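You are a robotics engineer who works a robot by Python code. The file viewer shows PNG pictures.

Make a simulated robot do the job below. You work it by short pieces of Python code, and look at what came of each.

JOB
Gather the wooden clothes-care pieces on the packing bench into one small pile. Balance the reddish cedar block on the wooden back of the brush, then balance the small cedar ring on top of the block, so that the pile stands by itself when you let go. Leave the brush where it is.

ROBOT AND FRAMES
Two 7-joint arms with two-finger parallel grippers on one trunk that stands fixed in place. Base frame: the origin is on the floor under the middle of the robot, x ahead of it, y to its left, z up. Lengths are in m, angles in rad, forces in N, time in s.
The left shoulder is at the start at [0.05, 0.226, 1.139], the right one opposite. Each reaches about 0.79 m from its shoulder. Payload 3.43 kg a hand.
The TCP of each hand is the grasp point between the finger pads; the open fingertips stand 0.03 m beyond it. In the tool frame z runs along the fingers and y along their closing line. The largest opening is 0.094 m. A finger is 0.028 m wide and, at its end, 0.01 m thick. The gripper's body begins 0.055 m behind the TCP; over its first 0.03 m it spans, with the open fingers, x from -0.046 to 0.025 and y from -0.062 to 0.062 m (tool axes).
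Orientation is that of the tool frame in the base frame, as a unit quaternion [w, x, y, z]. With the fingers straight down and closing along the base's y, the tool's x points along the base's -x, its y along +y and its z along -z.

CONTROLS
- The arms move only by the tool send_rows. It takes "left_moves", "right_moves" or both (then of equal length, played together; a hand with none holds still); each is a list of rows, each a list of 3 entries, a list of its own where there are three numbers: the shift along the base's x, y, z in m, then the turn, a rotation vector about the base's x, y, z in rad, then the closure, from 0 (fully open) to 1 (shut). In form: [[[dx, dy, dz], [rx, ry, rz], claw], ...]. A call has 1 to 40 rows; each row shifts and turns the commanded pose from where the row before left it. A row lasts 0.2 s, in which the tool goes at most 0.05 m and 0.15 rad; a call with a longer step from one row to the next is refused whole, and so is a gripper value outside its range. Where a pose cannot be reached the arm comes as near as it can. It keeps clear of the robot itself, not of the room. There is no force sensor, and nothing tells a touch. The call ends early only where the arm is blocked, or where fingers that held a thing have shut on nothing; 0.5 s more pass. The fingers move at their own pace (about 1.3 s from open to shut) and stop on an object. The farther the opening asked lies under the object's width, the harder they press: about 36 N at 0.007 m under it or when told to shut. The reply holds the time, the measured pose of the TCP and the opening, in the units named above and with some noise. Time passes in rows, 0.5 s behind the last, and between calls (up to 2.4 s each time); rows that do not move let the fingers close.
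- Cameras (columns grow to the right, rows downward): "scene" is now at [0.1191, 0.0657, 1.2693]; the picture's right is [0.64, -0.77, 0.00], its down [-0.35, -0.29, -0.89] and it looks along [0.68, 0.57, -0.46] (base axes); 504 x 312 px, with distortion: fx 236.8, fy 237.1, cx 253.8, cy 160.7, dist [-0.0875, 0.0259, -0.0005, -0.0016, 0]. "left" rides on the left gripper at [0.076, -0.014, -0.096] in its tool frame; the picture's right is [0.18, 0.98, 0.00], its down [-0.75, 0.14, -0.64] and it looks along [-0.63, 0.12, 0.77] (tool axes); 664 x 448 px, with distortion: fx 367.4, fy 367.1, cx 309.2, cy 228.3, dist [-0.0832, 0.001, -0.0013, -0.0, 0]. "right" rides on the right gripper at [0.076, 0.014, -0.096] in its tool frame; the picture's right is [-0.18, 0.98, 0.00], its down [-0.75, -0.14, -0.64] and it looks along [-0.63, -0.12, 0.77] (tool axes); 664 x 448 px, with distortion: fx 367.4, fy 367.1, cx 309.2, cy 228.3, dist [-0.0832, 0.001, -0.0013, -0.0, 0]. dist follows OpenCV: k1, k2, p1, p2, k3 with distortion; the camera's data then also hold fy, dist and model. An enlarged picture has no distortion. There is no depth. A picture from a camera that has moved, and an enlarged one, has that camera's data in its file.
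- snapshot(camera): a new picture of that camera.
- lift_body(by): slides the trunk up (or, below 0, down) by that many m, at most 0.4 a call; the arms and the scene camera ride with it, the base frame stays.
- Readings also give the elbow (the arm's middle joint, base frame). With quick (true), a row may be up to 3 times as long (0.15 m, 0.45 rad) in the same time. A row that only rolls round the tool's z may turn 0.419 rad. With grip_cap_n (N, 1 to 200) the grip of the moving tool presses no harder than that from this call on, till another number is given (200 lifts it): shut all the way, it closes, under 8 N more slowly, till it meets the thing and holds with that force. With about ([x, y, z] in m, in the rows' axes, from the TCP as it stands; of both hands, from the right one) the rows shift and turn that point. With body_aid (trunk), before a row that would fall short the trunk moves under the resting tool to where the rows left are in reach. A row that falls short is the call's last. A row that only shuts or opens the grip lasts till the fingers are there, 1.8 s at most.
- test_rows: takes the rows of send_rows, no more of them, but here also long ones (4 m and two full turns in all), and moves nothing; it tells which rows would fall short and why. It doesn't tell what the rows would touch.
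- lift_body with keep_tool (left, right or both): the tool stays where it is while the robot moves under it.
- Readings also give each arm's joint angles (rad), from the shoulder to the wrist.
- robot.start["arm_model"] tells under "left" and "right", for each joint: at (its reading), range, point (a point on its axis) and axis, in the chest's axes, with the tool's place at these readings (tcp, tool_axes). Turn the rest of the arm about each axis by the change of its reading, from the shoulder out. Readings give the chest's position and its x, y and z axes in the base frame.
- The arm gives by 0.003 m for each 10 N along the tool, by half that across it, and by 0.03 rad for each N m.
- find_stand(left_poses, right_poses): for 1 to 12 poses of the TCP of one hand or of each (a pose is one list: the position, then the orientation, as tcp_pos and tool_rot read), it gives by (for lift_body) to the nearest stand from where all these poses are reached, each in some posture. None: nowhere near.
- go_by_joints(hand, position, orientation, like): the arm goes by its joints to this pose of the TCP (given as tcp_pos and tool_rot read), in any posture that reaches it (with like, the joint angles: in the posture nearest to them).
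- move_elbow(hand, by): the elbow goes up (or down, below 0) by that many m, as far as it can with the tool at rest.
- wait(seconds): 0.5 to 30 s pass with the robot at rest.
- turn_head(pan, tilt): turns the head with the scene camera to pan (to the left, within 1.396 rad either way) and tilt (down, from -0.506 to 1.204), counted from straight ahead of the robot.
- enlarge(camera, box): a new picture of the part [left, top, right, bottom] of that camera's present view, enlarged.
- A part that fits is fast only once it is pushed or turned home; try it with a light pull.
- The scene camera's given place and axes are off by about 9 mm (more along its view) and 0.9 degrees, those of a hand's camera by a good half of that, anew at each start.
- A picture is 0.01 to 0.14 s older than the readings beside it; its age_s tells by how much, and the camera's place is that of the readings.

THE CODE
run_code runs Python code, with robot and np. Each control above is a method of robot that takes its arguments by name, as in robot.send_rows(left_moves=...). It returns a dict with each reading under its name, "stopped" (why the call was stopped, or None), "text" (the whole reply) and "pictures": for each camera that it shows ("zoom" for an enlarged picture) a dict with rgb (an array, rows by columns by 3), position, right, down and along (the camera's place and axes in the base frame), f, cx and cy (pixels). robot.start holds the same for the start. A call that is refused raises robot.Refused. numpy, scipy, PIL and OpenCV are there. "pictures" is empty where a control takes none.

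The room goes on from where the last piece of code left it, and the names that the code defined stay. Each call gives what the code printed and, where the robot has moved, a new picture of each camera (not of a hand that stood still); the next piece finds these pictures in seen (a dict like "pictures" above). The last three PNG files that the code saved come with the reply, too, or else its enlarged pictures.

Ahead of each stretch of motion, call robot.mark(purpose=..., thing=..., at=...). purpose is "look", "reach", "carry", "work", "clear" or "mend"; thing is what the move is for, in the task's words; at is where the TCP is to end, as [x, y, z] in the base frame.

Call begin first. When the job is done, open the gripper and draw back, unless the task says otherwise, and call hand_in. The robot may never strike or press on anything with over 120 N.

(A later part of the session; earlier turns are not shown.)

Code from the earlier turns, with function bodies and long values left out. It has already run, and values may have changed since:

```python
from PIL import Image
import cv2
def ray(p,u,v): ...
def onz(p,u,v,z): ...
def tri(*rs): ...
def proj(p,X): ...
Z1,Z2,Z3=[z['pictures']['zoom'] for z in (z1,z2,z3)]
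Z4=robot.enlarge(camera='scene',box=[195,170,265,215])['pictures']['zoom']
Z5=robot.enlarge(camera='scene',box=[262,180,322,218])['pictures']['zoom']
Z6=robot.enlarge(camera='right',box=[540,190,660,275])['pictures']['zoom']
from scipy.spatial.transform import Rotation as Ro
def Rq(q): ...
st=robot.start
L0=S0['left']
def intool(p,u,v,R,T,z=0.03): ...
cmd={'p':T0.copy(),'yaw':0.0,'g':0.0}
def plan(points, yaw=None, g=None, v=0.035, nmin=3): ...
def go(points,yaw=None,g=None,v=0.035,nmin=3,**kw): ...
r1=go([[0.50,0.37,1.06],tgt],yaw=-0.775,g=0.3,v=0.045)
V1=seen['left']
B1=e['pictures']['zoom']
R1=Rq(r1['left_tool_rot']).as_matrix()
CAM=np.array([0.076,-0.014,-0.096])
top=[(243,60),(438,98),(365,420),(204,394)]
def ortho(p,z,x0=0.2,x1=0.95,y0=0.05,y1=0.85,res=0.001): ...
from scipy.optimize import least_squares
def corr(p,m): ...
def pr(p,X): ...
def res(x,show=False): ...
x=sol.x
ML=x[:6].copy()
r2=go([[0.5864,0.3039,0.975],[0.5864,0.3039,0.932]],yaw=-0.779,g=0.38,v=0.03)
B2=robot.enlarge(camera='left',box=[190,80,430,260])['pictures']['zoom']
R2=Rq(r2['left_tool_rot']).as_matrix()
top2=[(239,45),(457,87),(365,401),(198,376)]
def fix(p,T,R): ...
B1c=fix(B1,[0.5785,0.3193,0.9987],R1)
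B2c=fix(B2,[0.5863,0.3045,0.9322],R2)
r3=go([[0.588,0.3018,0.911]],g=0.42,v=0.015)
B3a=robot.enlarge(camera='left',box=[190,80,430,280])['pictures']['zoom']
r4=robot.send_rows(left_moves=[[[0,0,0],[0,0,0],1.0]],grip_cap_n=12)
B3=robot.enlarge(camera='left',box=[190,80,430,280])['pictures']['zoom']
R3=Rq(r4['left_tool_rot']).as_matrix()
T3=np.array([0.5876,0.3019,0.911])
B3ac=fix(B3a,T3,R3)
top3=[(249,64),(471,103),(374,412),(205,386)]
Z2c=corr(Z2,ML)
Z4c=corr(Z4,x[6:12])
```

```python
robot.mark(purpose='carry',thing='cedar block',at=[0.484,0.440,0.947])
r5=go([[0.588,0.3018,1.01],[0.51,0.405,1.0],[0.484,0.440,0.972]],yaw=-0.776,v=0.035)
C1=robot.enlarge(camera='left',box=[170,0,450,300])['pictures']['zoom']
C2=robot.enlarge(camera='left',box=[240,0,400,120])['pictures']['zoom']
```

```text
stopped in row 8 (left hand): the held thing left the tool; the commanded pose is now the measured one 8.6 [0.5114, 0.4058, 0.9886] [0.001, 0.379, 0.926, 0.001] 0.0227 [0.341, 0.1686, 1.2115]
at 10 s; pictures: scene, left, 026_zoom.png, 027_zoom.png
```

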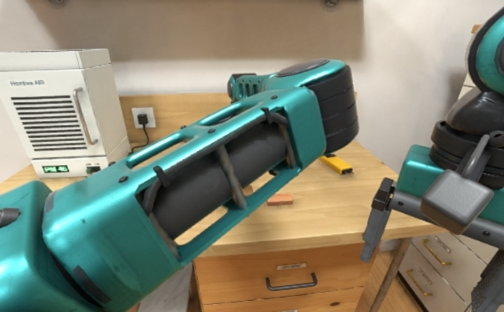

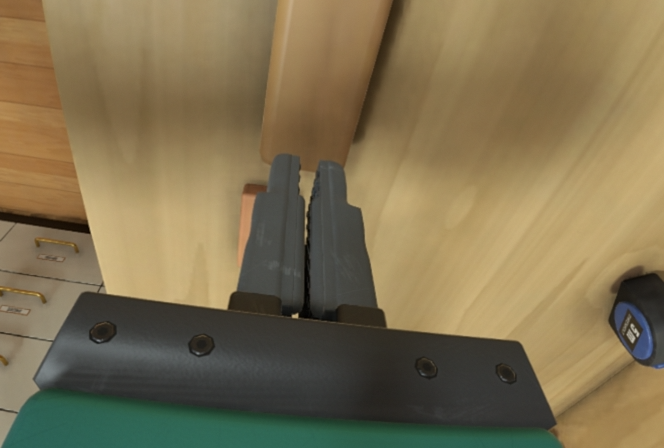

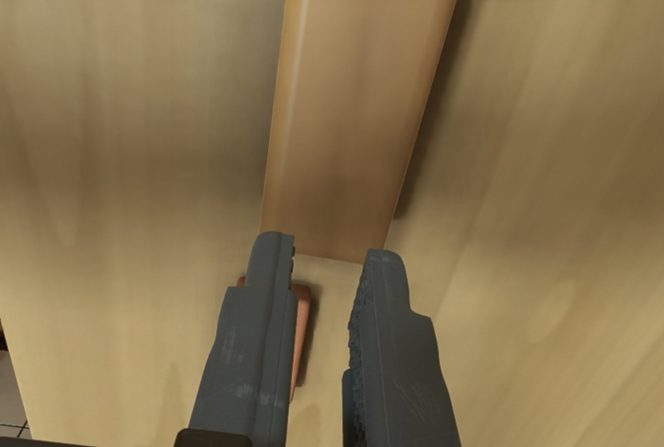

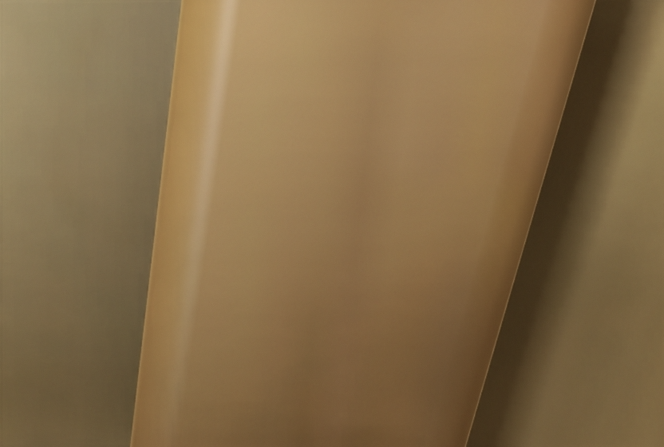

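```python
print(r5['text'])
V5=seen['left']
Z7=robot.enlarge(camera='scene',box=[250,180,310,218])['pictures']['zoom']
C3=robot.enlarge(camera='left',box=[190,130,390,290])['pictures']['zoom']
Z8=robot.enlarge(camera='right',box=[540,170,664,275])['pictures']['zoom']
print(C3['position'],C1['position'],Z7['position'])
```

```text
time_s: 8.6
left_tcp_pos: [0.5114, 0.4058, 0.9886]
left_tool_rot: [0.001, 0.379, 0.926, 0.001]
left_gripper_width: 0.0227
left_joint angles: [1.831, -0.255, 1.84, 1.321, 1.276, 1.442, 1.351]
left_elbow: [0.341, 0.1686, 1.2115]
right_tcp_pos: [0.3461, 0.0251, 1.0834]
right_tool_rot: [0.0, 0.0, 1.0, 0.001]
right_gripper_width: 0.0937
right_joint angles: [1.977, 0.211, -1.546, 1.768, -1.159, 1.597, -1.574]
right_elbow: [0.3261, -0.2682, 1.2602]
left joints allow a turn about the tool's z of: [4.712, -1.571]
trunk travel left (down, up): [-0.166, 0.101]
chest position: [-0.0006, -0.0007, 1.1376]
chest axes: [[1.0, 0.0, 0.0], [0.0, 1.0, 0.0001], [0.0, -0.0001, 1.0]]
head pan, tilt: [0.693, 0.473]
stopped in row 8 (left hand): the held thing left the tool; the commanded pose is now the measured one
[0.4458 0.4492 1.0845] [0.4459 0.4489 1.0844] [0.1191 0.0657 1.2686]
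at 10 s; pictures: 029_zoom.png, 030_zoom.png, 031_zoom.png
```

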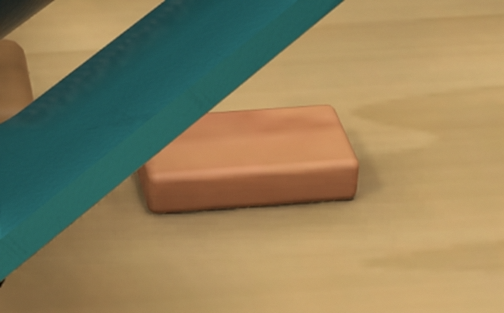

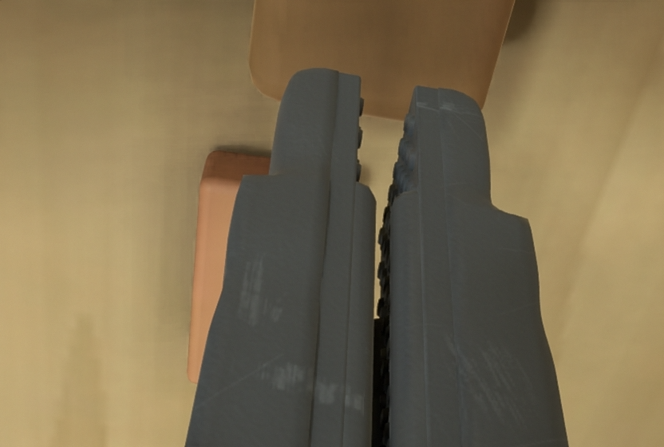

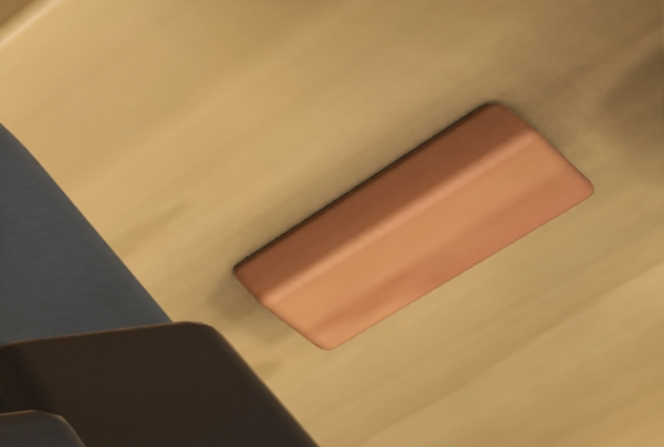

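```python
R5=Rq(r5['left_tool_rot']).as_matrix()
print(V5['position']-R5@CAM, C3['position']-R5@CAM)
T5=C3['position']-R5@CAM
MS=x[6:12].copy();MR=x[12:18].copy()
for z in (0.876,):
    print('scene old',onz(corr(Z5,MS),160,219,z),onz(corr(Z5,MS),368,206,z))
    print('scene new',onz(corr(Z7,MS),149,215,z),onz(corr(Z7,MS),357,201,z))
    print('right old',onz(corr(Z6,MR),357,122,z),onz(corr(Z6,MR),472,228,z+.014))
    print('right new',onz(corr(Z8,MR),493,97,z),onz(corr(Z8,MR),599,191,z+.014),onz(corr(Z8,MR),229,269,z),onz(corr(Z8,MR),326,354,z+.014))
print('left new',onz(corr(C3,ML),202,163,.890),onz(corr(C3,ML),186,382,.890))
def hp(p,z,box,mask=None):
    q=dict(p);im=p['rgb'].astype('f4')
    r,g,b=im[...,0],im[...,1],im[...,2]
    m=((g>0.78*r)&(g<0.93*r)&(b<0.75*r)&(r>70)).astype('u1')
    m=cv2.erode(m,np.ones((7,7),'u1'))
    q['rgb']=np.dstack([np.log(im.mean(2)+1),m.astype('f4')])
    o=ortho(q,z,*box,res=0.001);m=(o[...,1]>0.99).astype('f4');I=o[...,0]*m
    G=lambda a,s:cv2.GaussianBlur(a,(0,0),s)
    h=G(I,1.0)/(G(m,1.0)+1e-6)-G(I,3)/(G(m,3)+1e-6)
    m=cv2.erode(m,np.ones((9,9),'u1'))
    return np.clip(h,-.012,.012)*m,m
V1c=fix(V1,[0.5785,0.3193,0.9987],R1);V5c=corr(V5,ML);L0c=corr(L0,ML)
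box=(0.35,0.9,0.15,0.75)
for nm,(a,b) in {'1-5':(V1c,V5c),'0-5':(L0c,V5c),'0-1':(L0c,V1c)}.items():
    out=[]
    for z in np.arange(0.864,0.892,0.002):
        h1,m1=hp(a,z,box);h2,m2=hp(b,z,box);m=m1*m2
        h1*=m;h2*=m
        c=cv2.matchTemplate(np.pad(h1,12),h2,cv2.TM_CCORR_NORMED)
        i=np.unravel_index(c.argmax(),c.shape)
        out.append((round(z,3),round(float(c[12,12]),2),round(float(c.max()),2),int(i[0]-12),int(i[1]-12)))
    print(nm,m.sum());[print('  ',*o) for o in out]
Image.fromarray(np.hstack([(hp(a,0.876,box)[0]*10000+128).clip(0,255).astype('u1') for a in (L0c,V1c,V5c)])).save('o.png')
```

```text
[0.5101 0.406  0.9886] [0.5101 0.406  0.9886]
scene old [0.5535 0.318  0.876 ] [0.6028 0.2687 0.876 ]
scene new [0.5319 0.3465 0.876 ] [0.5814 0.2978 0.876 ]
right old [0.5539 0.3197 0.876 ] [0.5787 0.3442 0.89  ]
right new [0.5319 0.3479 0.876 ] [0.5564 0.3731 0.89  ] [0.5828 0.2997 0.876 ] [0.6075 0.3249 0.89  ]
left new [0.5258 0.3467 0.89  ] [0.5786 0.2952 0.89  ]
1-5 33129.0
   0.864 0.19 0.74 1 -5
   0.866 0.21 0.74 1 -5
   0.868 0.23 0.74 0 -4
   0.87 0.26 0.74 -1 -3
   0.872 0.28 0.74 -1 -2
   0.874 0.3 0.74 -2 -1
   0.876 0.3 0.73 -2 -1
   0.878 0.3 0.73 -3 0
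   0.88 0.3 0.72 -3 0
   0.882 0.3 0.7 -4 1
   0.884 0.3 0.69 -5 2
   0.886 0.31 0.67 -6 3
   0.888 0.31 0.66 -6 3
   0.89 0.3 0.64 -7 4
   0.892 0.3 0.63 -8 5
0-5 26410.0
   0.864 -0.29 0.51 -6 -1
   0.866 -0.24 0.57 -6 -1
   0.868 -0.16 0.65 -5 -1
   0.87 -0.05 0.71 -4 -1
   0.872 0.09 0.75 -3 -1
   0.874 0.28 0.78 -2 -1
   0.876 0.47 0.79 -2 -1
   0.878 0.62 0.78 -1 -1
   0.88 0.69 0.75 0 -1
   0.882 0.68 0.69 1 -1
   0.884 0.61 0.63 1 -1
   0.886 0.52 0.56 2 -1
   0.888 0.42 0.5 3 -2
   0.89 0.32 0.46 4 -2
   0.892 0.23 0.42 5 -2
0-1 10164.0
   0.864 0.02 0.51 -8 3
   0.866 0.09 0.54 -7 3
   0.868 0.18 0.57 -5 2
   0.87 0.31 0.63 -4 1
   0.872 0.46 0.68 -2 0
   0.874 0.62 0.71 -1 -1
   0.876 0.71 0.75 0 -1
   0.878 0.73 0.75 1 -1
   0.88 0.68 0.72 2 -2
   0.882 0.58 0.7 4 -3
   0.884 0.45 0.67 5 -3
   0.886 0.34 0.62 7 -4
   0.888 0.23 0.56 8 -4
   0.89 0.14 0.5 9 -5
   0.892 0.05 0.46 11 -6
at 10 s; pictures: o.png
```

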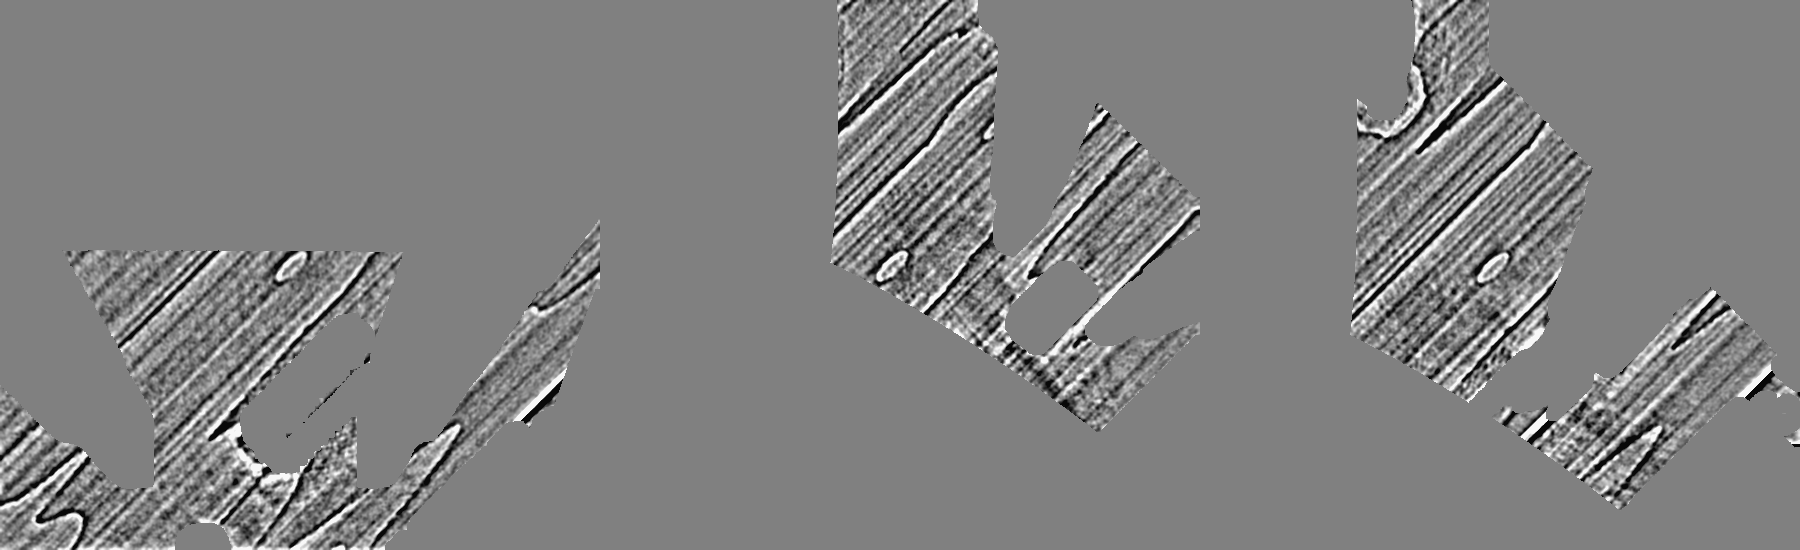

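```python
cmd['p']=np.array([0.5107,0.4059,0.9886]);cmd['yaw']=-0.777;cmd['g']=0.38
robot.mark(purpose='mend',thing='cedar block',at=[0.5655,0.3305,0.9075])
r6=go([[0.555,0.345,0.995],[0.5655,0.3305,0.975],[0.5655,0.3305,0.9085]],yaw=-0.775,g=0.38,v=0.025,grip_cap_n=30)
B4a=robot.enlarge(camera='left',box=[190,80,430,280])['pictures']['zoom']
R6=Rq(r6['left_tool_rot']).as_matrix();print(B4a['position']-R6@CAM)
```

```text
None 11.7 [0.5661, 0.33, 0.911] [0.002, 0.379, 0.926, 0.002] 0.0584 [0.3429, 0.1464, 1.1589]
[0.5659 0.3301 0.9112]
at 12 s; pictures: scene, left, 033_zoom.png
```

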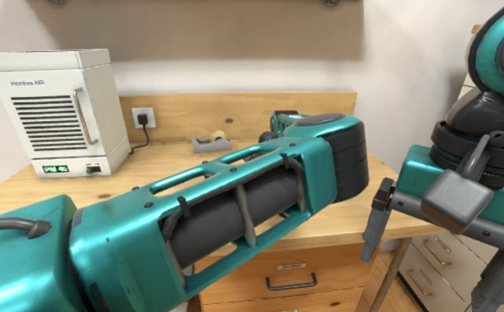

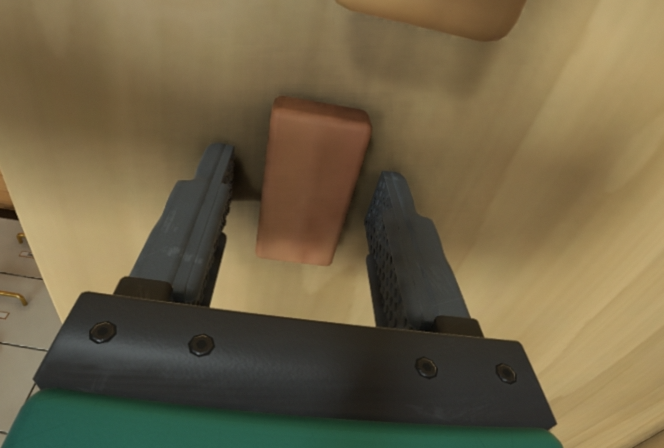

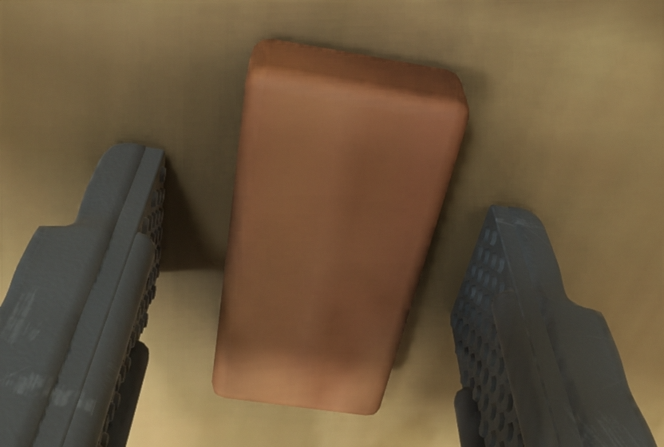

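```python
AM=robot.start['arm_model']['left']
def fk(r):
    q=np.array(r['left_joint angles'])-AM['at'];p=np.array(AM['tcp']);Rm=np.eye(3)
    for i in range(6,-1,-1):
        Ri=Ro.from_rotvec(np.array(AM['axis'][i])*q[i]).as_matrix();c=np.array(AM['point'][i])
        p=c+Ri@(p-c);Rm=Ri@Rm
    return np.array(r['chest position'])+p
for r in (st,r1,r2,r3,r4,r5,r6): print(r['left_tcp_pos'],fk(r),r['left_tool_rot'])
print(seen['left']['position']-R6@CAM,seen['left']['along'],seen['left']['right'])
a=robot.enlarge(camera='left',box=[195,125,305,215])['pictures']['zoom'];print(a['position']-R6@CAM)
a=robot.enlarge(camera='left',box=[330,150,440,240])['pictures']['zoom'];print(a['position']-R6@CAM)
print(B3a['position']-R3@CAM,B3['position']-R3@CAM)
s=robot.snapshot(camera='left');print(s['text'])
```

```text
[0.3407, 0.4783, 1.0759] [0.3413 0.4788 1.0753] [-0.001, 0.0, 1.0, 0.001]
[0.58, 0.3201, 0.9988] [0.5788 0.3189 0.9972] [0.0, 0.379, 0.926, -0.001]
[0.5864, 0.3058, 0.9315] [0.586  0.3052 0.9308] [0.001, 0.379, 0.926, 0.0]
[0.5873, 0.302, 0.911] [0.5877 0.3021 0.9113] [-0.001, 0.378, 0.926, -0.001]
[0.5874, 0.3019, 0.911] [0.5873 0.3021 0.9103] [0.0, 0.378, 0.926, 0.0]
[0.5114, 0.4058, 0.9886] [0.5109 0.405  0.9879] [0.001, 0.379, 0.926, 0.001]
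[0.5661, 0.33, 0.911] [0.5658 0.3299 0.9092] [0.002, 0.379, 0.926, 0.002]
[0.5659 0.3301 0.9112] [ 0.5363 -0.3551 -0.7657] [0.5574 0.8302 0.0055]
[0.5659 0.3301 0.9112]
[0.5659 0.3301 0.9112]
[0.5876 0.3019 0.9113] [0.5876 0.3017 0.9113]
taken
at 12 s; pictures: 035_zoom.png, 036_zoom.png
```

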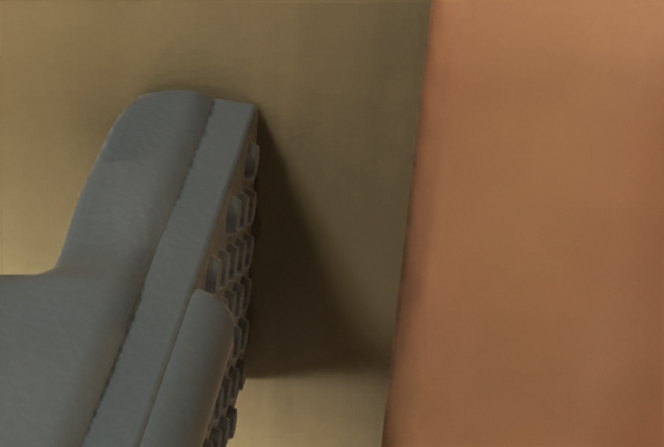

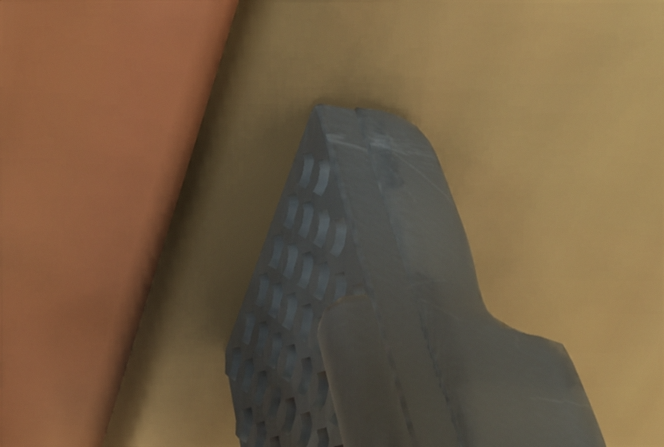

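```python
robot.mark(purpose='mend',thing='cedar block',at=[0.566,0.3305,0.912])
r7=robot.send_rows(left_moves=[[[0.0007,0.0002,0.0035],[0,0,0],0.45],[[0,0,0],[0,0,0],1.0]],grip_cap_n=200)
cmd['p']=cmd['p']+[0.0007,0.0002,0.0035];cmd['g']=1.0
print(r7['text'],fk(r7))
B4=robot.enlarge(camera='left',box=[190,80,430,280])['pictures']['zoom']
```

```text
time_s: 12.6
left_tcp_pos: [0.5663, 0.33, 0.9127]
left_tool_rot: [0.001, 0.379, 0.926, 0.001]
left_gripper_width: 0.0338
left_joint angles: [1.667, -0.326, 1.885, 1.121, 1.363, 1.353, 1.607]
left_elbow: [0.3414, 0.1455, 1.1578]
right_tcp_pos: [0.3461, 0.0252, 1.0834]
right_tool_rot: [0.0, 0.0, 1.0, 0.0]
right_gripper_width: 0.0937
right_joint angles: [1.977, 0.211, -1.546, 1.768, -1.159, 1.597, -1.574]
right_elbow: [0.3261, -0.2682, 1.2602]
left joints allow a turn about the tool's z of: [4.712, -1.396]
trunk travel left (down, up): [-0.166, 0.101]
chest position: [-0.0006, -0.0006, 1.1376]
chest axes: [[1.0, 0.0, 0.0], [0.0, 1.0, 0.0], [0.0, 0.0, 1.0]]
head pan, tilt: [0.693, 0.473] [0.5662 0.3302 0.9117]
at 13 s; pictures: scene, left, 039_zoom.png
```

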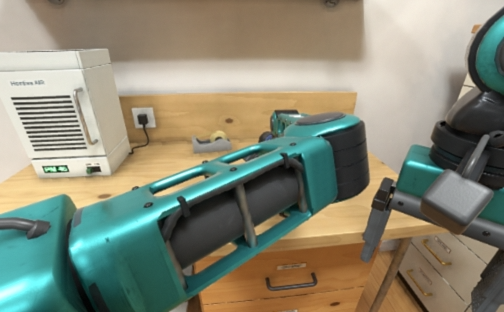

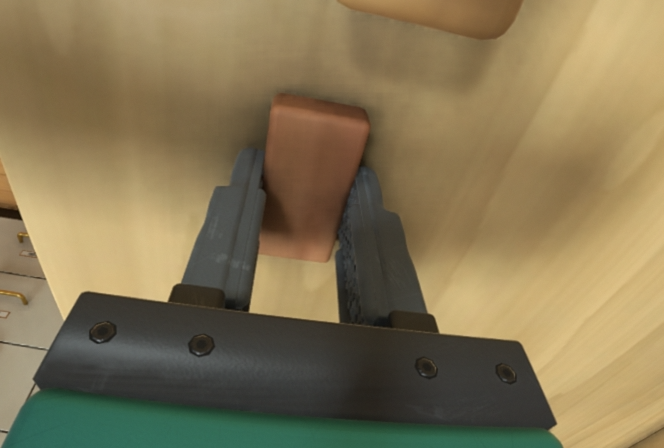

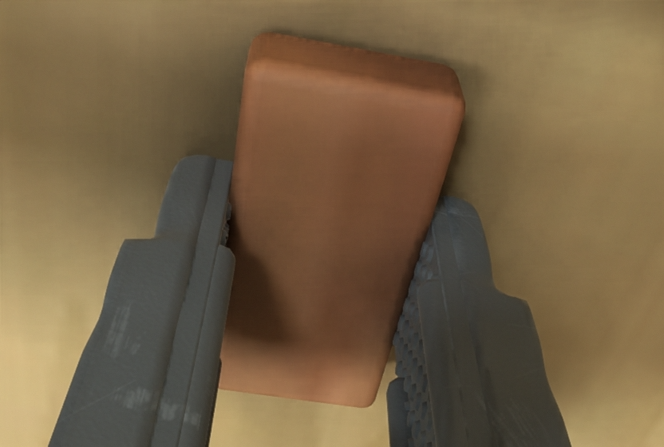

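```python
C4=robot.enlarge(camera='left',box=[320,0,540,90])['pictures']['zoom']
Image.fromarray(C4['rgb']).save('c4.png')
Z9=robot.enlarge(camera='right',box=[590,90,664,220])['pictures']['zoom']
Image.fromarray(Z9['rgb']).save('z9.png')
```

```text
at 13 s; pictures: c4.png, z9.png
```

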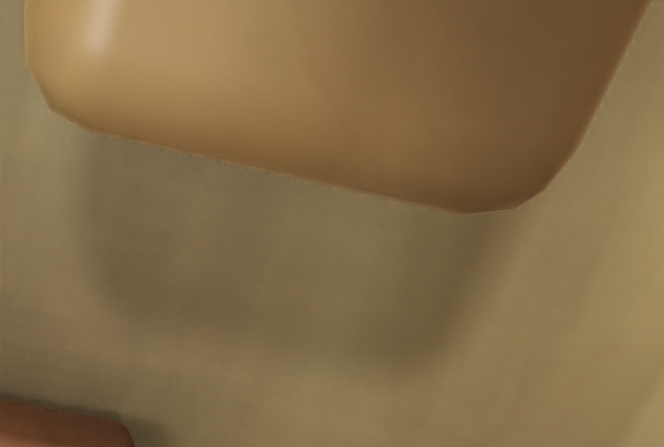

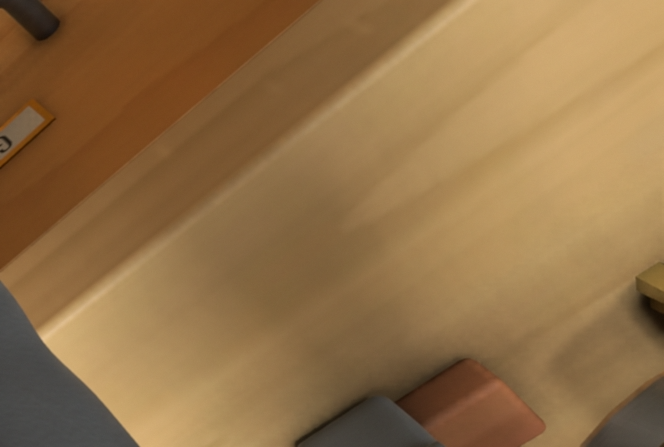

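```python
sil=[(Z2,[(470,238),(400,276),(300,331),(235,366),(216,374),(200,366),(170,341),(140,315),(490,215),(488,197),(460,160),(430,123),(410,113),(385,121),(300,175),(200,237),(150,268)]),
(C2,[(181,2),(157,220),(132,444),(595,2),(532,220),(467,444)]),
(C3,[(253,3),(249,60),(262,93),(365,113),(400,119),(513,3),(486,95)]),
(C4,[(24,10),(26,60),(48,106),(100,131),(280,172),(460,212),(517,207),(578,147),(648,3)])]
def boxd(o,d,q):
    cx,cy,yaw,L,W,zt,r,t=q
    Rz=Ro.from_rotvec([0,0,yaw]).as_matrix()
    s0=(zt-o[2])/d[2]
    s=s0+np.linspace(-0.04,0.06,1001)[:,None]
    P=(o+s*d-[cx,cy,zt-t/2])@Rz
    e=np.abs(P)-(np.array([L,W,t])/2-r)
    D=np.linalg.norm(np.maximum(e,0),axis=1)+np.minimum(e.max(1),0)-r
    return D.min()
rays=[ray(corr(p,ML),*uv) for p,l in sil for uv in l]
f=lambda q:np.array([boxd(o,d,q) for o,d in rays]+[(q[6]-.006)*.1,(q[7]-.018)*.1])*1000
sb=least_squares(f,[0.484,0.44,-0.773,0.13,0.044,0.912,0.006,0.018],x_scale=0.01,diff_step=None)
print(sb.x,np.round(sb.fun,1))
R7=Rq(r7['left_tool_rot']).as_matrix();T7=B4['position']-R7@CAM
P=np.array([onz(corr(B4,ML),*a,0.890) for a in [(244,60),(470,98),(372,411),(205,386)]]);print(P.mean(0),T7)
```

```text
[ 0.4803  0.4386 -0.7959  0.1314  0.0484  0.914   0.0063  0.0125] [ 1.   1.1  1.5  1.6  1.1 -0.6 -0.7 -1.  -1.1 -0.2  0.5  0.7 -0.3  0.4
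 -0.2 -0.5 -0.7  0.2 -0.1 -0.6 -0.9 -0.6 -0.3 -0.2 -0.8 -0.3 -0.3 -0.3
 -0.6 -0.4  1.1  1.   0.9  0.6  0.5  0.2 -0.4 -0.7 -1.   0.  -0.6]
[0.5648 0.3292 0.89  ] [0.5644 0.3293 0.9132]
at 13 s; pictures: none, as the robot has not moved
```

```python
for p,l in ((Z2,[(470,238),(235,366)]),(C2,[(181,2),(132,444)]),(C2,[(595,2),(467,444)]),(Z2,[(200,366),(140,315)]),(C4,[(460,212),(100,131)]),(C1,[(362,264),(297,253)])):
    a,b=[onz(corr(p,ML),*uv,0.909) for uv in l];print(a,b,np.arctan2(*(b-a)[1::-1]))
bx=(0.40,0.62,0.30,0.54)
ims=[ortho(p,0.910,*bx,res=0.0005) for p in (corr(Z2,ML),corr(C1,ML),corr(seen['left'],ML),corr(Z1,MS),corr(Z7,MS),corr(C3,ML))]
for im in ims:
    im[::40]=255;im[:,::40]=255
Image.fromarray(np.vstack([np.hstack(ims[:3]),np.hstack(ims[3:])])).save('o.png')
for p in (B4,C4,seen['left'],C1,C2,C3): print(p['position'],p['right'],p['along'])
```

```text
[0.4622 0.4938 0.909 ] [0.5378 0.4177 0.909 ] -0.7886808967022915
[0.4527 0.4319 0.909 ] [0.4917 0.3933 0.909 ] -0.7810716300747602
[0.4799 0.4721 0.909 ] [0.5189 0.4332 0.909 ] -0.7839366497247106
[0.5402 0.4049 0.909 ] [0.518 0.384 0.909] -2.386528044782152
[0.5379 0.4028 0.909 ] [0.5144 0.3793 0.909 ] -2.3556350197509337
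[0.5382 0.4042 0.909 ] [0.5199 0.3861 0.909 ] -2.360007238876122
[0.5001 0.3725 1.0091] [0.5595 0.8288 0.0031] [ 0.5346 -0.3581 -0.7654]
[0.5001 0.3725 1.0091] [0.5595 0.8288 0.0031] [ 0.5346 -0.3581 -0.7654]
[0.5001 0.3725 1.0091] [0.5595 0.8288 0.0031] [ 0.5346 -0.3581 -0.7654]
[0.4459 0.4489 1.0844] [0.5594 0.8289 0.0027] [ 0.5341 -0.358  -0.7659]
[0.4458 0.4492 1.0845] [0.5596 0.8288 0.0031] [ 0.5345 -0.358  -0.7656]
[0.4458 0.4492 1.0845] [0.5595 0.8288 0.0031] [ 0.5345 -0.358  -0.7656]
at 13 s; pictures: o.png
```

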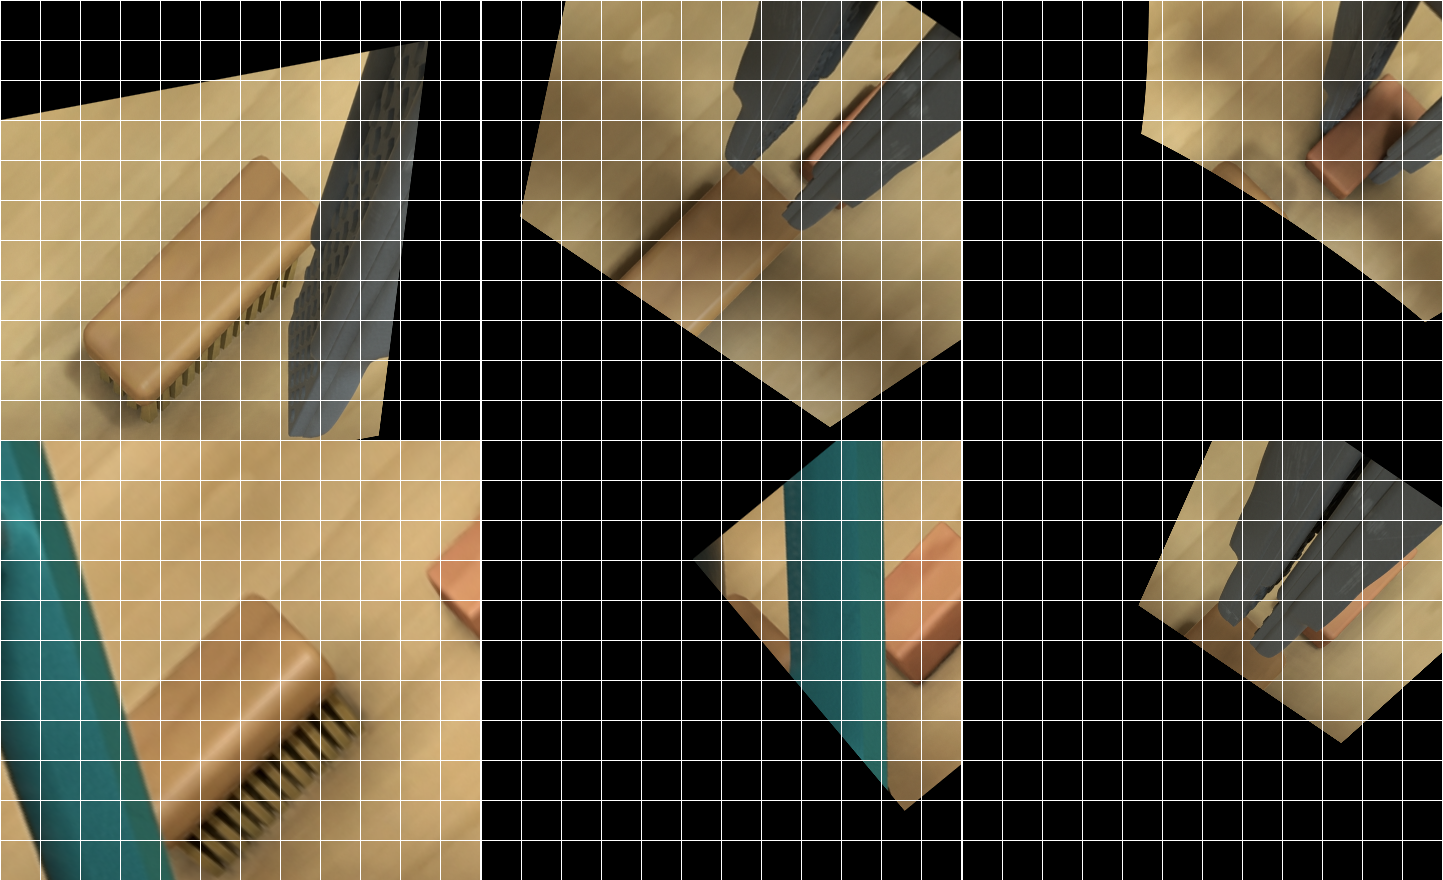

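```python
robot.mark(purpose='carry',thing='cedar block',at=[0.480,0.4385,0.951])
p=cmd['p']
pts=[[p[0],p[1],0.975],[p[0]-.005,p[1]+.006,0.99],[0.50,0.413,0.975],[0.480,0.4385,0.963]]
rows,*_=plan(pts,v=0.022);print(p+np.cumsum([r[0] for r in rows],0))
r8=go(pts,yaw=-0.782,v=0.022)
D1=robot.enlarge(camera='left',box=[170,0,450,320])['pictures']['zoom']
R8=Rq(r8['left_tool_rot']).as_matrix();print(D1['position']-R8@CAM,fk(r8))
```

```text
[[0.5662 0.3307 0.9151]
 [0.5661 0.3308 0.9238]
 [0.5655 0.3315 0.9371]
 [0.5631 0.3345 0.9534]
 [0.5558 0.3436 0.9684]
 [0.5436 0.3587 0.9756]
 [0.5303 0.3754 0.977 ]
 [0.5173 0.3916 0.9756]
 [0.5053 0.4066 0.9729]
 [0.495  0.4195 0.9697]
 [0.487  0.4296 0.9665]
 [0.4818 0.4362 0.964 ]
 [0.48   0.4385 0.963 ]]
None 15.5 [0.481, 0.4386, 0.9623] [0.002, 0.379, 0.926, 0.002] 0.0338 [0.3433, 0.1793, 1.1999]
[0.4801 0.438  0.9623] [0.48   0.4386 0.9617]
at 16 s; pictures: scene, left, 044_zoom.png
```

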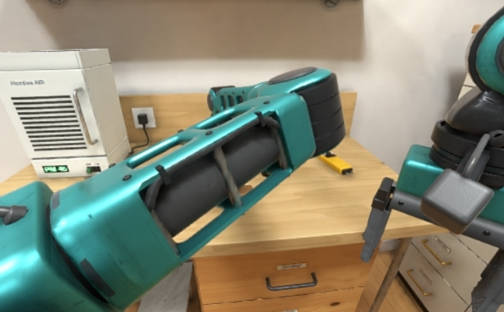

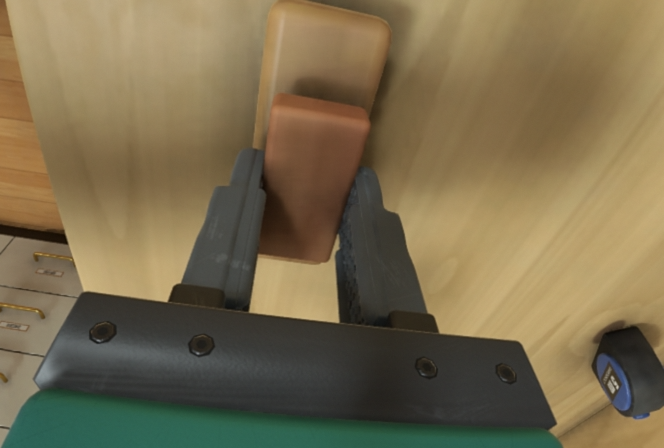

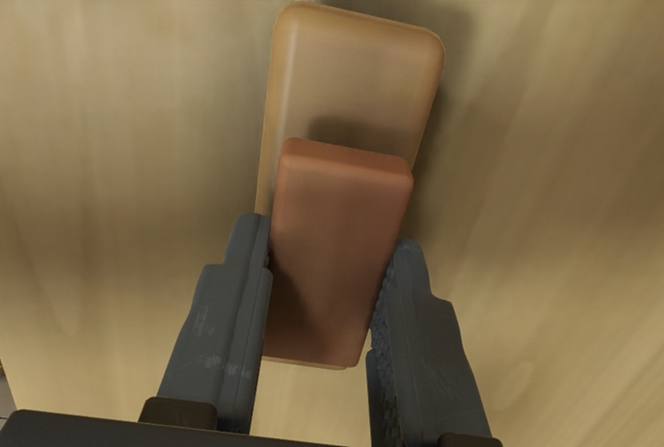

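```python
D1s=[(274,35),(265,115),(256,205),(444,52),(430,110),(415,160),(320,4),(420,27),(280,361),(335,369)]
for z in (0.905,0.908,0.911):
    P=np.array([onz(corr(D1,ML),*a,z) for a in D1s])-[0.480,0.4385,0]
    print(z,(P@Ro.from_rotvec([0,0,-0.785]).as_matrix())[:,:2].T)
    P=np.array([onz(corr(C2,ML),*a,z) for a in sil[1][1]]+[onz(corr(C3,ML),380,116,z)]+[onz(corr(C4,ML),*a,z) for a in [(24,10),(648,3),(280,172)]])-[0.480,0.4385,0]
    print(z,(P@Ro.from_rotvec([0,0,-0.785]).as_matrix())[:,:2].T)
views=sil+[(D1,D1s)]
def f(q):
    out=[]
    for i,(p,l) in enumerate(views):
        off=q[8+3*i:11+3*i]
        out+=[boxd(o+off,d,q[:8])/0.0004 for o,d in RAYS[i]]+list(off/0.001)
    return np.array(out+[(q[6]-.006)/.003,(q[7]-.018)/.004])
RAYS=[[ray(corr(p,ML),*uv) for uv in l] for p,l in views]
sb=least_squares(f,np.r_[[0.481,0.439,-0.785,0.13,0.048,0.913,0.006,0.018],np.zeros(15)],x_scale=0.01)
print(sb.x,sb.cost,np.sqrt(np.diag(np.linalg.inv(sb.jac.T@sb.jac)))[:8])
D2=robot.enlarge(camera='left',box=[190,80,430,280])['pictures']['zoom']
Z10=robot.enlarge(camera='right',box=[590,120,664,260])['pictures']['zoom']
```

```text
0.905 [[-0.0536 -0.0319 -0.0016 -0.0585 -0.0428 -0.0271 -0.0631 -0.0631  0.0711
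   0.0715]
 [-0.0241 -0.0243 -0.0242  0.0232  0.0243  0.0245 -0.013   0.0147 -0.0067
   0.018 ]]
0.905 [[-0.0141  0.0107  0.0421 -0.0234  0.0014  0.0328  0.0683  0.0595  0.0493
   0.0667]
 [-0.0241 -0.024  -0.0239  0.0246  0.0246  0.0246  0.0039 -0.0255  0.0252
  -0.0001]]
0.908 [[-0.0542 -0.0329 -0.0032 -0.059  -0.0436 -0.0282 -0.0635 -0.0635  0.0681
   0.0685]
 [-0.024  -0.0241 -0.024   0.0225  0.0236  0.0237 -0.013   0.0142 -0.0069
   0.0173]]
0.908 [[-0.0145  0.0098  0.0407 -0.0237  0.0007  0.0316  0.0666  0.0593  0.0494
   0.0663]
 [-0.024  -0.0239 -0.0238  0.0239  0.024   0.024   0.0036 -0.0257  0.0236
  -0.001 ]]
0.911 [[-0.0547 -0.0339 -0.0048 -0.0595 -0.0443 -0.0293 -0.0639 -0.0639  0.0651
   0.0655]
 [-0.0238 -0.0239 -0.0238  0.0217  0.0228  0.023  -0.0131  0.0136 -0.007
   0.0167]]
0.911 [[-0.015   0.009   0.0394 -0.0239  0.0001  0.0304  0.0648  0.0591  0.0495
   0.066 ]
 [-0.0238 -0.0237 -0.0236  0.0233  0.0233  0.0233  0.0033 -0.0259  0.022
  -0.0019]]
[ 0.4807  0.4376 -0.7867  0.1281  0.0474  0.9156  0.007   0.0187 -0.0005
 -0.0021  0.0001 -0.     -0.     -0.0001  0.0001  0.0001  0.0001  0.0003
  0.0018 -0.0005  0.0001  0.0003  0.0005] 9.40184962295321 [0.0007 0.0005 0.0029 0.0009 0.0004 0.0012 0.0006 0.001 ]
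at 16 s; pictures: 046_zoom.png, 047_zoom.png
```

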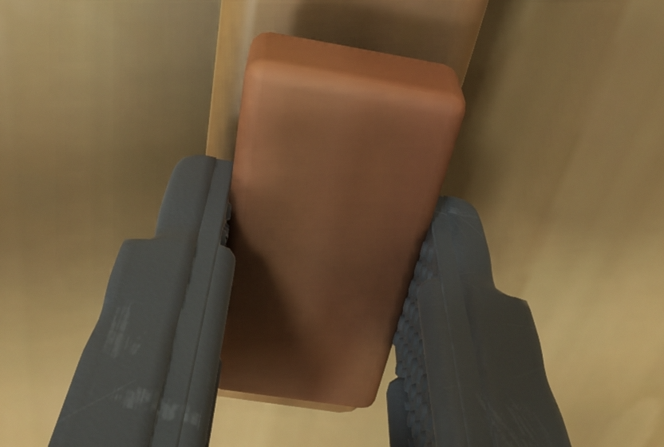

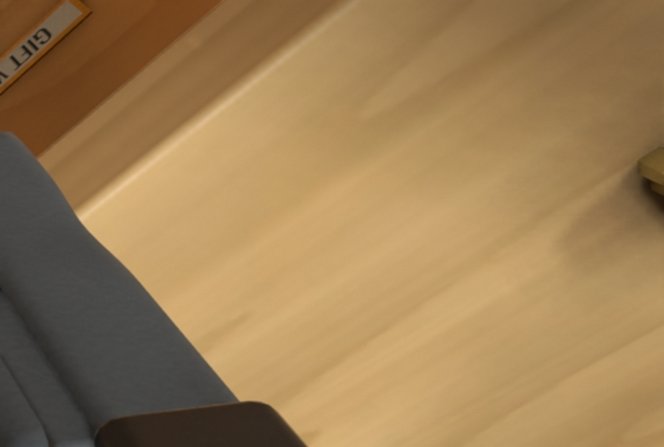

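```python
robot.mark(purpose='carry',thing='cedar block',at=[0.4803,0.438,0.9523])
r9=go([[0.4803,0.438,0.9523]],v=0.005,nmin=4)
D3=robot.enlarge(camera='left',box=[190,80,430,280])['pictures']['zoom']
D4=robot.enlarge(camera='left',box=[170,0,450,320])['pictures']['zoom']
R9=Rq(r9['left_tool_rot']).as_matrix();print(D3['position']-R9@CAM,fk(r9))
```

```text
None 16.6 [0.4819, 0.4375, 0.9524] [0.002, 0.382, 0.924, 0.002] 0.0338 [0.3488, 0.1801, 1.1943]
[0.4814 0.4377 0.954 ] [0.4809 0.4376 0.9516]
at 17 s; pictures: scene, left, 049_zoom.png, 050_zoom.png
```

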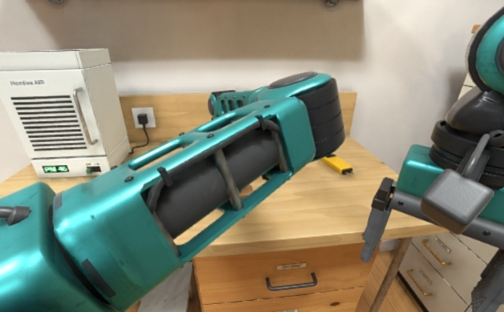

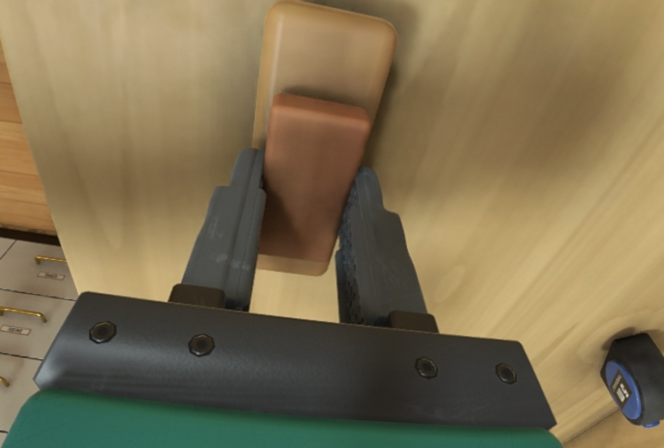

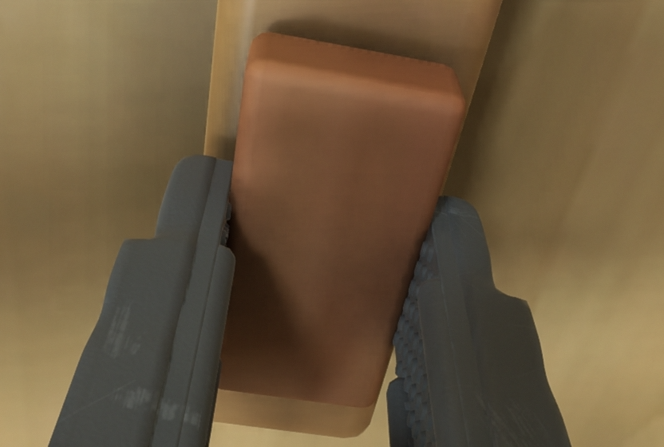

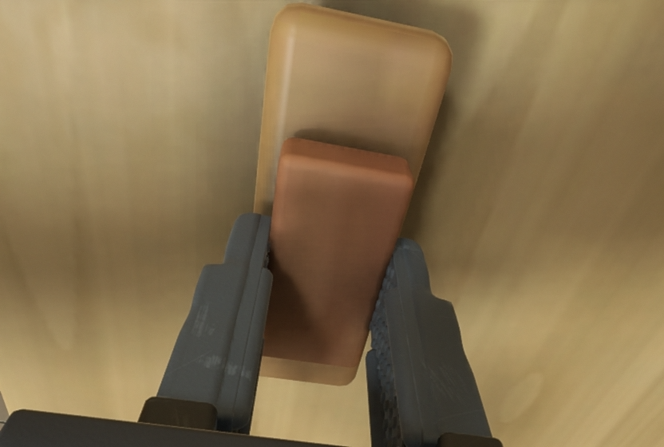

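```python
robot.mark(purpose='carry',thing='cedar block',at=[0.4803,0.438,0.9485])
r10=go([[0.4803,0.4382,0.9485]],v=0.005,nmin=2)
D5=robot.enlarge(camera='left',box=[190,80,430,280])['pictures']['zoom']
R10=Rq(r10['left_tool_rot']).as_matrix();print(D5['position']-R10@CAM,fk(r10))
Image.fromarray(np.vstack([np.hstack([p['rgb'][0:130,200:510] for p in pp]) for pp in ((B4,D2),(D3,D5))])).resize((1550,650),Image.LANCZOS).save('o.png')
```

```text
None 17.4 [0.48, 0.4378, 0.9493] [0.002, 0.382, 0.924, 0.003] 0.0338 [0.3463, 0.1806, 1.1949]
[0.4788 0.438  0.9503] [0.4793 0.438  0.9488]
at 17 s; pictures: scene, o.png
```

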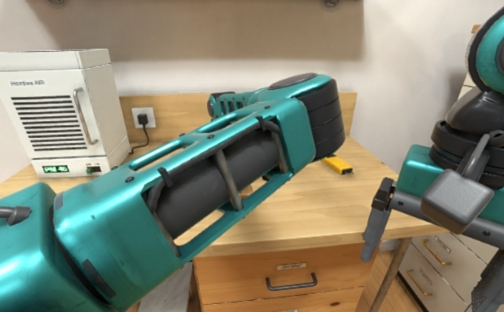

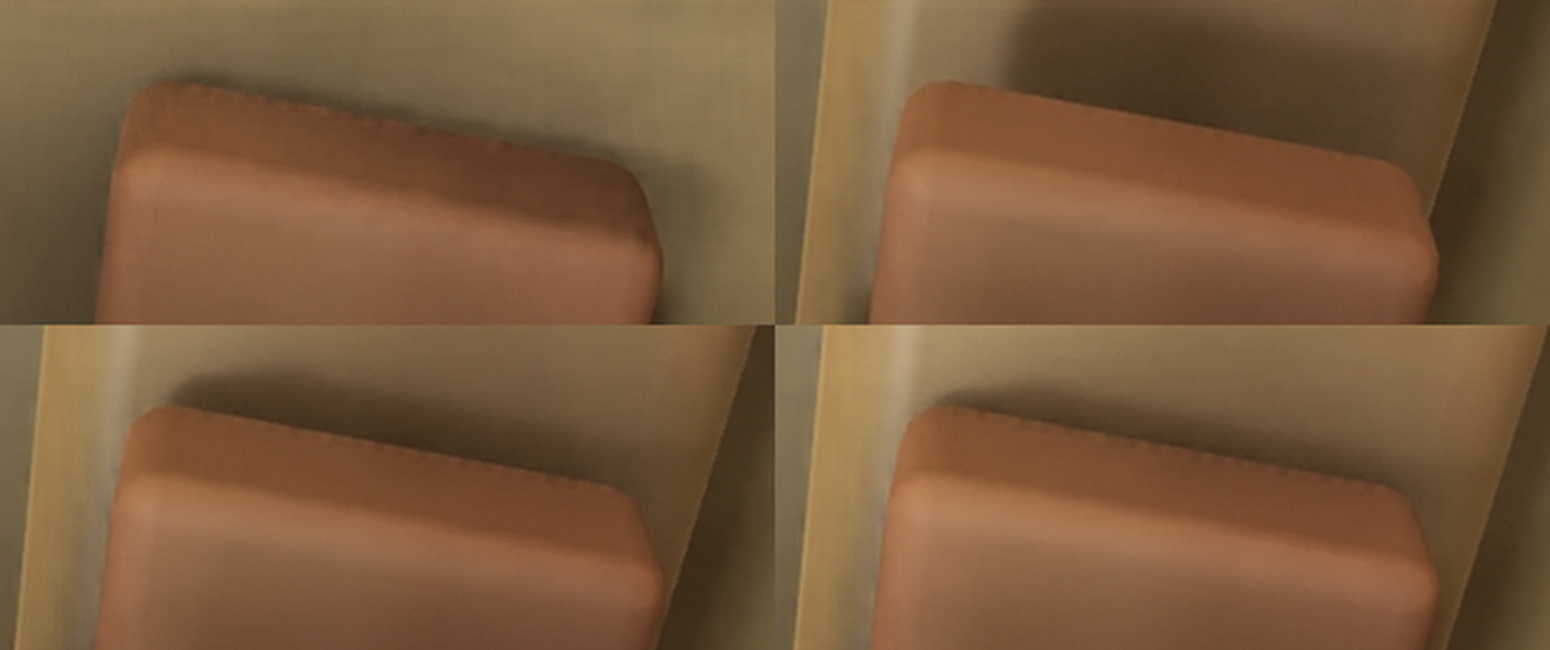

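```python
robot.mark(purpose='carry',thing='cedar block',at=[0.4803,0.438,0.9475])
r11=robot.send_rows(left_moves=[[[0,0,-0.001],[0,0,0],1.0]]);cmd['p']=cmd['p']+[0,0,-0.001]
print(r11['left_tcp_pos'],fk(r11))
D6=robot.enlarge(camera='left',box=[190,80,430,280])['pictures']['zoom']
robot.mark(purpose='clear',thing='cedar block',at=[0.4803,0.438,0.9475])
r12=robot.send_rows(left_moves=[[[0,0,0],[0,0,0],0.38]]);cmd['g']=0.38
print(r12['stopped'],r12['left_tcp_pos'],r12['left_gripper_width'],fk(r12))
D7=robot.enlarge(camera='left',box=[190,80,430,280])['pictures']['zoom']
print(D6['position']-R10@CAM,D7['position']-R10@CAM)
ro=[(318,96),(360,98),(400,120),(425,156),(433,200),(424,245),(399,285),(365,316),(325,332),(282,333),(241,315),(211,279),(201,232),(208,185),(231,142),(268,112)]
P=np.array([onz(corr(Z3,ML),*a,0.881) for a in ro]);print(P.mean(0),np.linalg.norm(P-P.mean(0),axis=1))
```

```text
[0.4799, 0.4378, 0.9493] [0.4796 0.438  0.949 ]
None [0.4796, 0.4381, 0.9456] 0.0579 [0.4796 0.4378 0.9461]
[0.4787 0.4379 0.9502] [0.4791 0.4394 0.9476]
[0.3479 0.5464 0.881 ] [0.0197 0.0197 0.0194 0.0191 0.0191 0.0192 0.0194 0.02   0.0203 0.0204
 0.0202 0.0199 0.0196 0.0198 0.0202 0.02  ]
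at 19 s; pictures: scene, left, 056_zoom.png, 058_zoom.png
```

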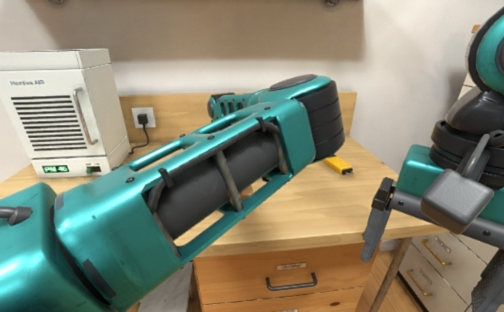

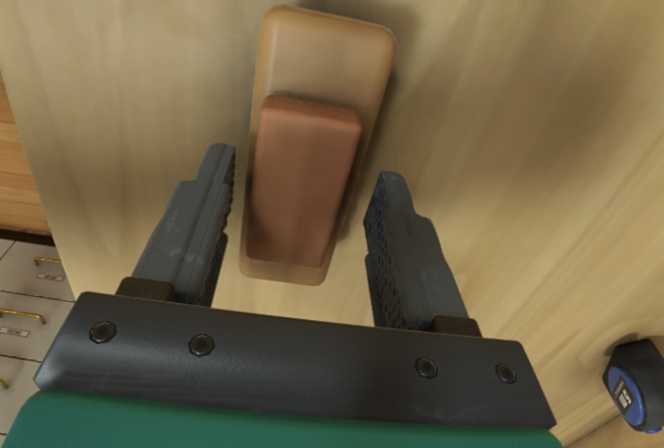

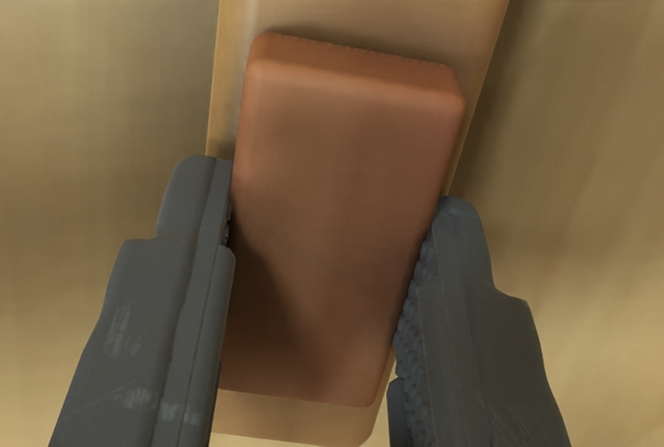

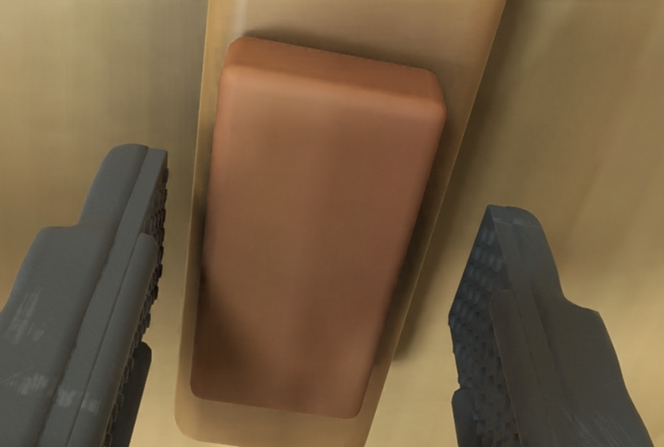

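```python
R12=Rq(r12['left_tool_rot']).as_matrix()
P=np.array([onz(corr(D7,ML),*a,0.9266) for a in [(220,65),(448,101),(358,421),(188,396)]]);print('block',P.mean(0),[np.linalg.norm(P[i]-P[(i+1)%4]) for i in range(4)])
robot.mark(purpose='reach',thing='cedar ring',at=[0.3475,0.545,0.9125])
p=cmd['p']
pts=[[p[0],p[1],1.0],[p[0]-.02,p[1]+.018,1.01],[0.3475,0.545,1.01],[0.3475,0.545,0.935]]
rows,*_=plan(pts,v=0.035);print(p+np.cumsum([r[0] for r in rows],0))
r13=go(pts,g=0.33,v=0.035)
E1=robot.enlarge(camera='left',box=[190,80,430,280])['pictures']['zoom']
R13=Rq(r13['left_tool_rot']).as_matrix();print(E1['position']-R13@CAM,fk(r13))
```

```text
block [0.4775 0.4364 0.9266] [np.float64(0.035226938228746334), np.float64(0.07231106281124439), np.float64(0.03590777344155527), np.float64(0.07061512826466337)]
[[0.4802 0.4383 0.954 ]
 [0.4776 0.4405 0.9712]
 [0.4644 0.4515 0.9899]
 [0.441  0.4705 0.9982]
 [0.4143 0.492  0.9978]
 [0.3881 0.5128 0.9906]
 [0.366  0.5304 0.9768]
 [0.3522 0.5413 0.9581]
 [0.3478 0.5447 0.9415]
 [0.3475 0.545  0.935 ]]
None 21.2 [0.3478, 0.544, 0.9353] [0.002, 0.384, 0.923, 0.002] 0.064 [0.3461, 0.2602, 1.2054]
[0.3464 0.5438 0.9352] [0.348  0.543  0.9339]
at 21 s; pictures: scene, left, 061_zoom.png
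```

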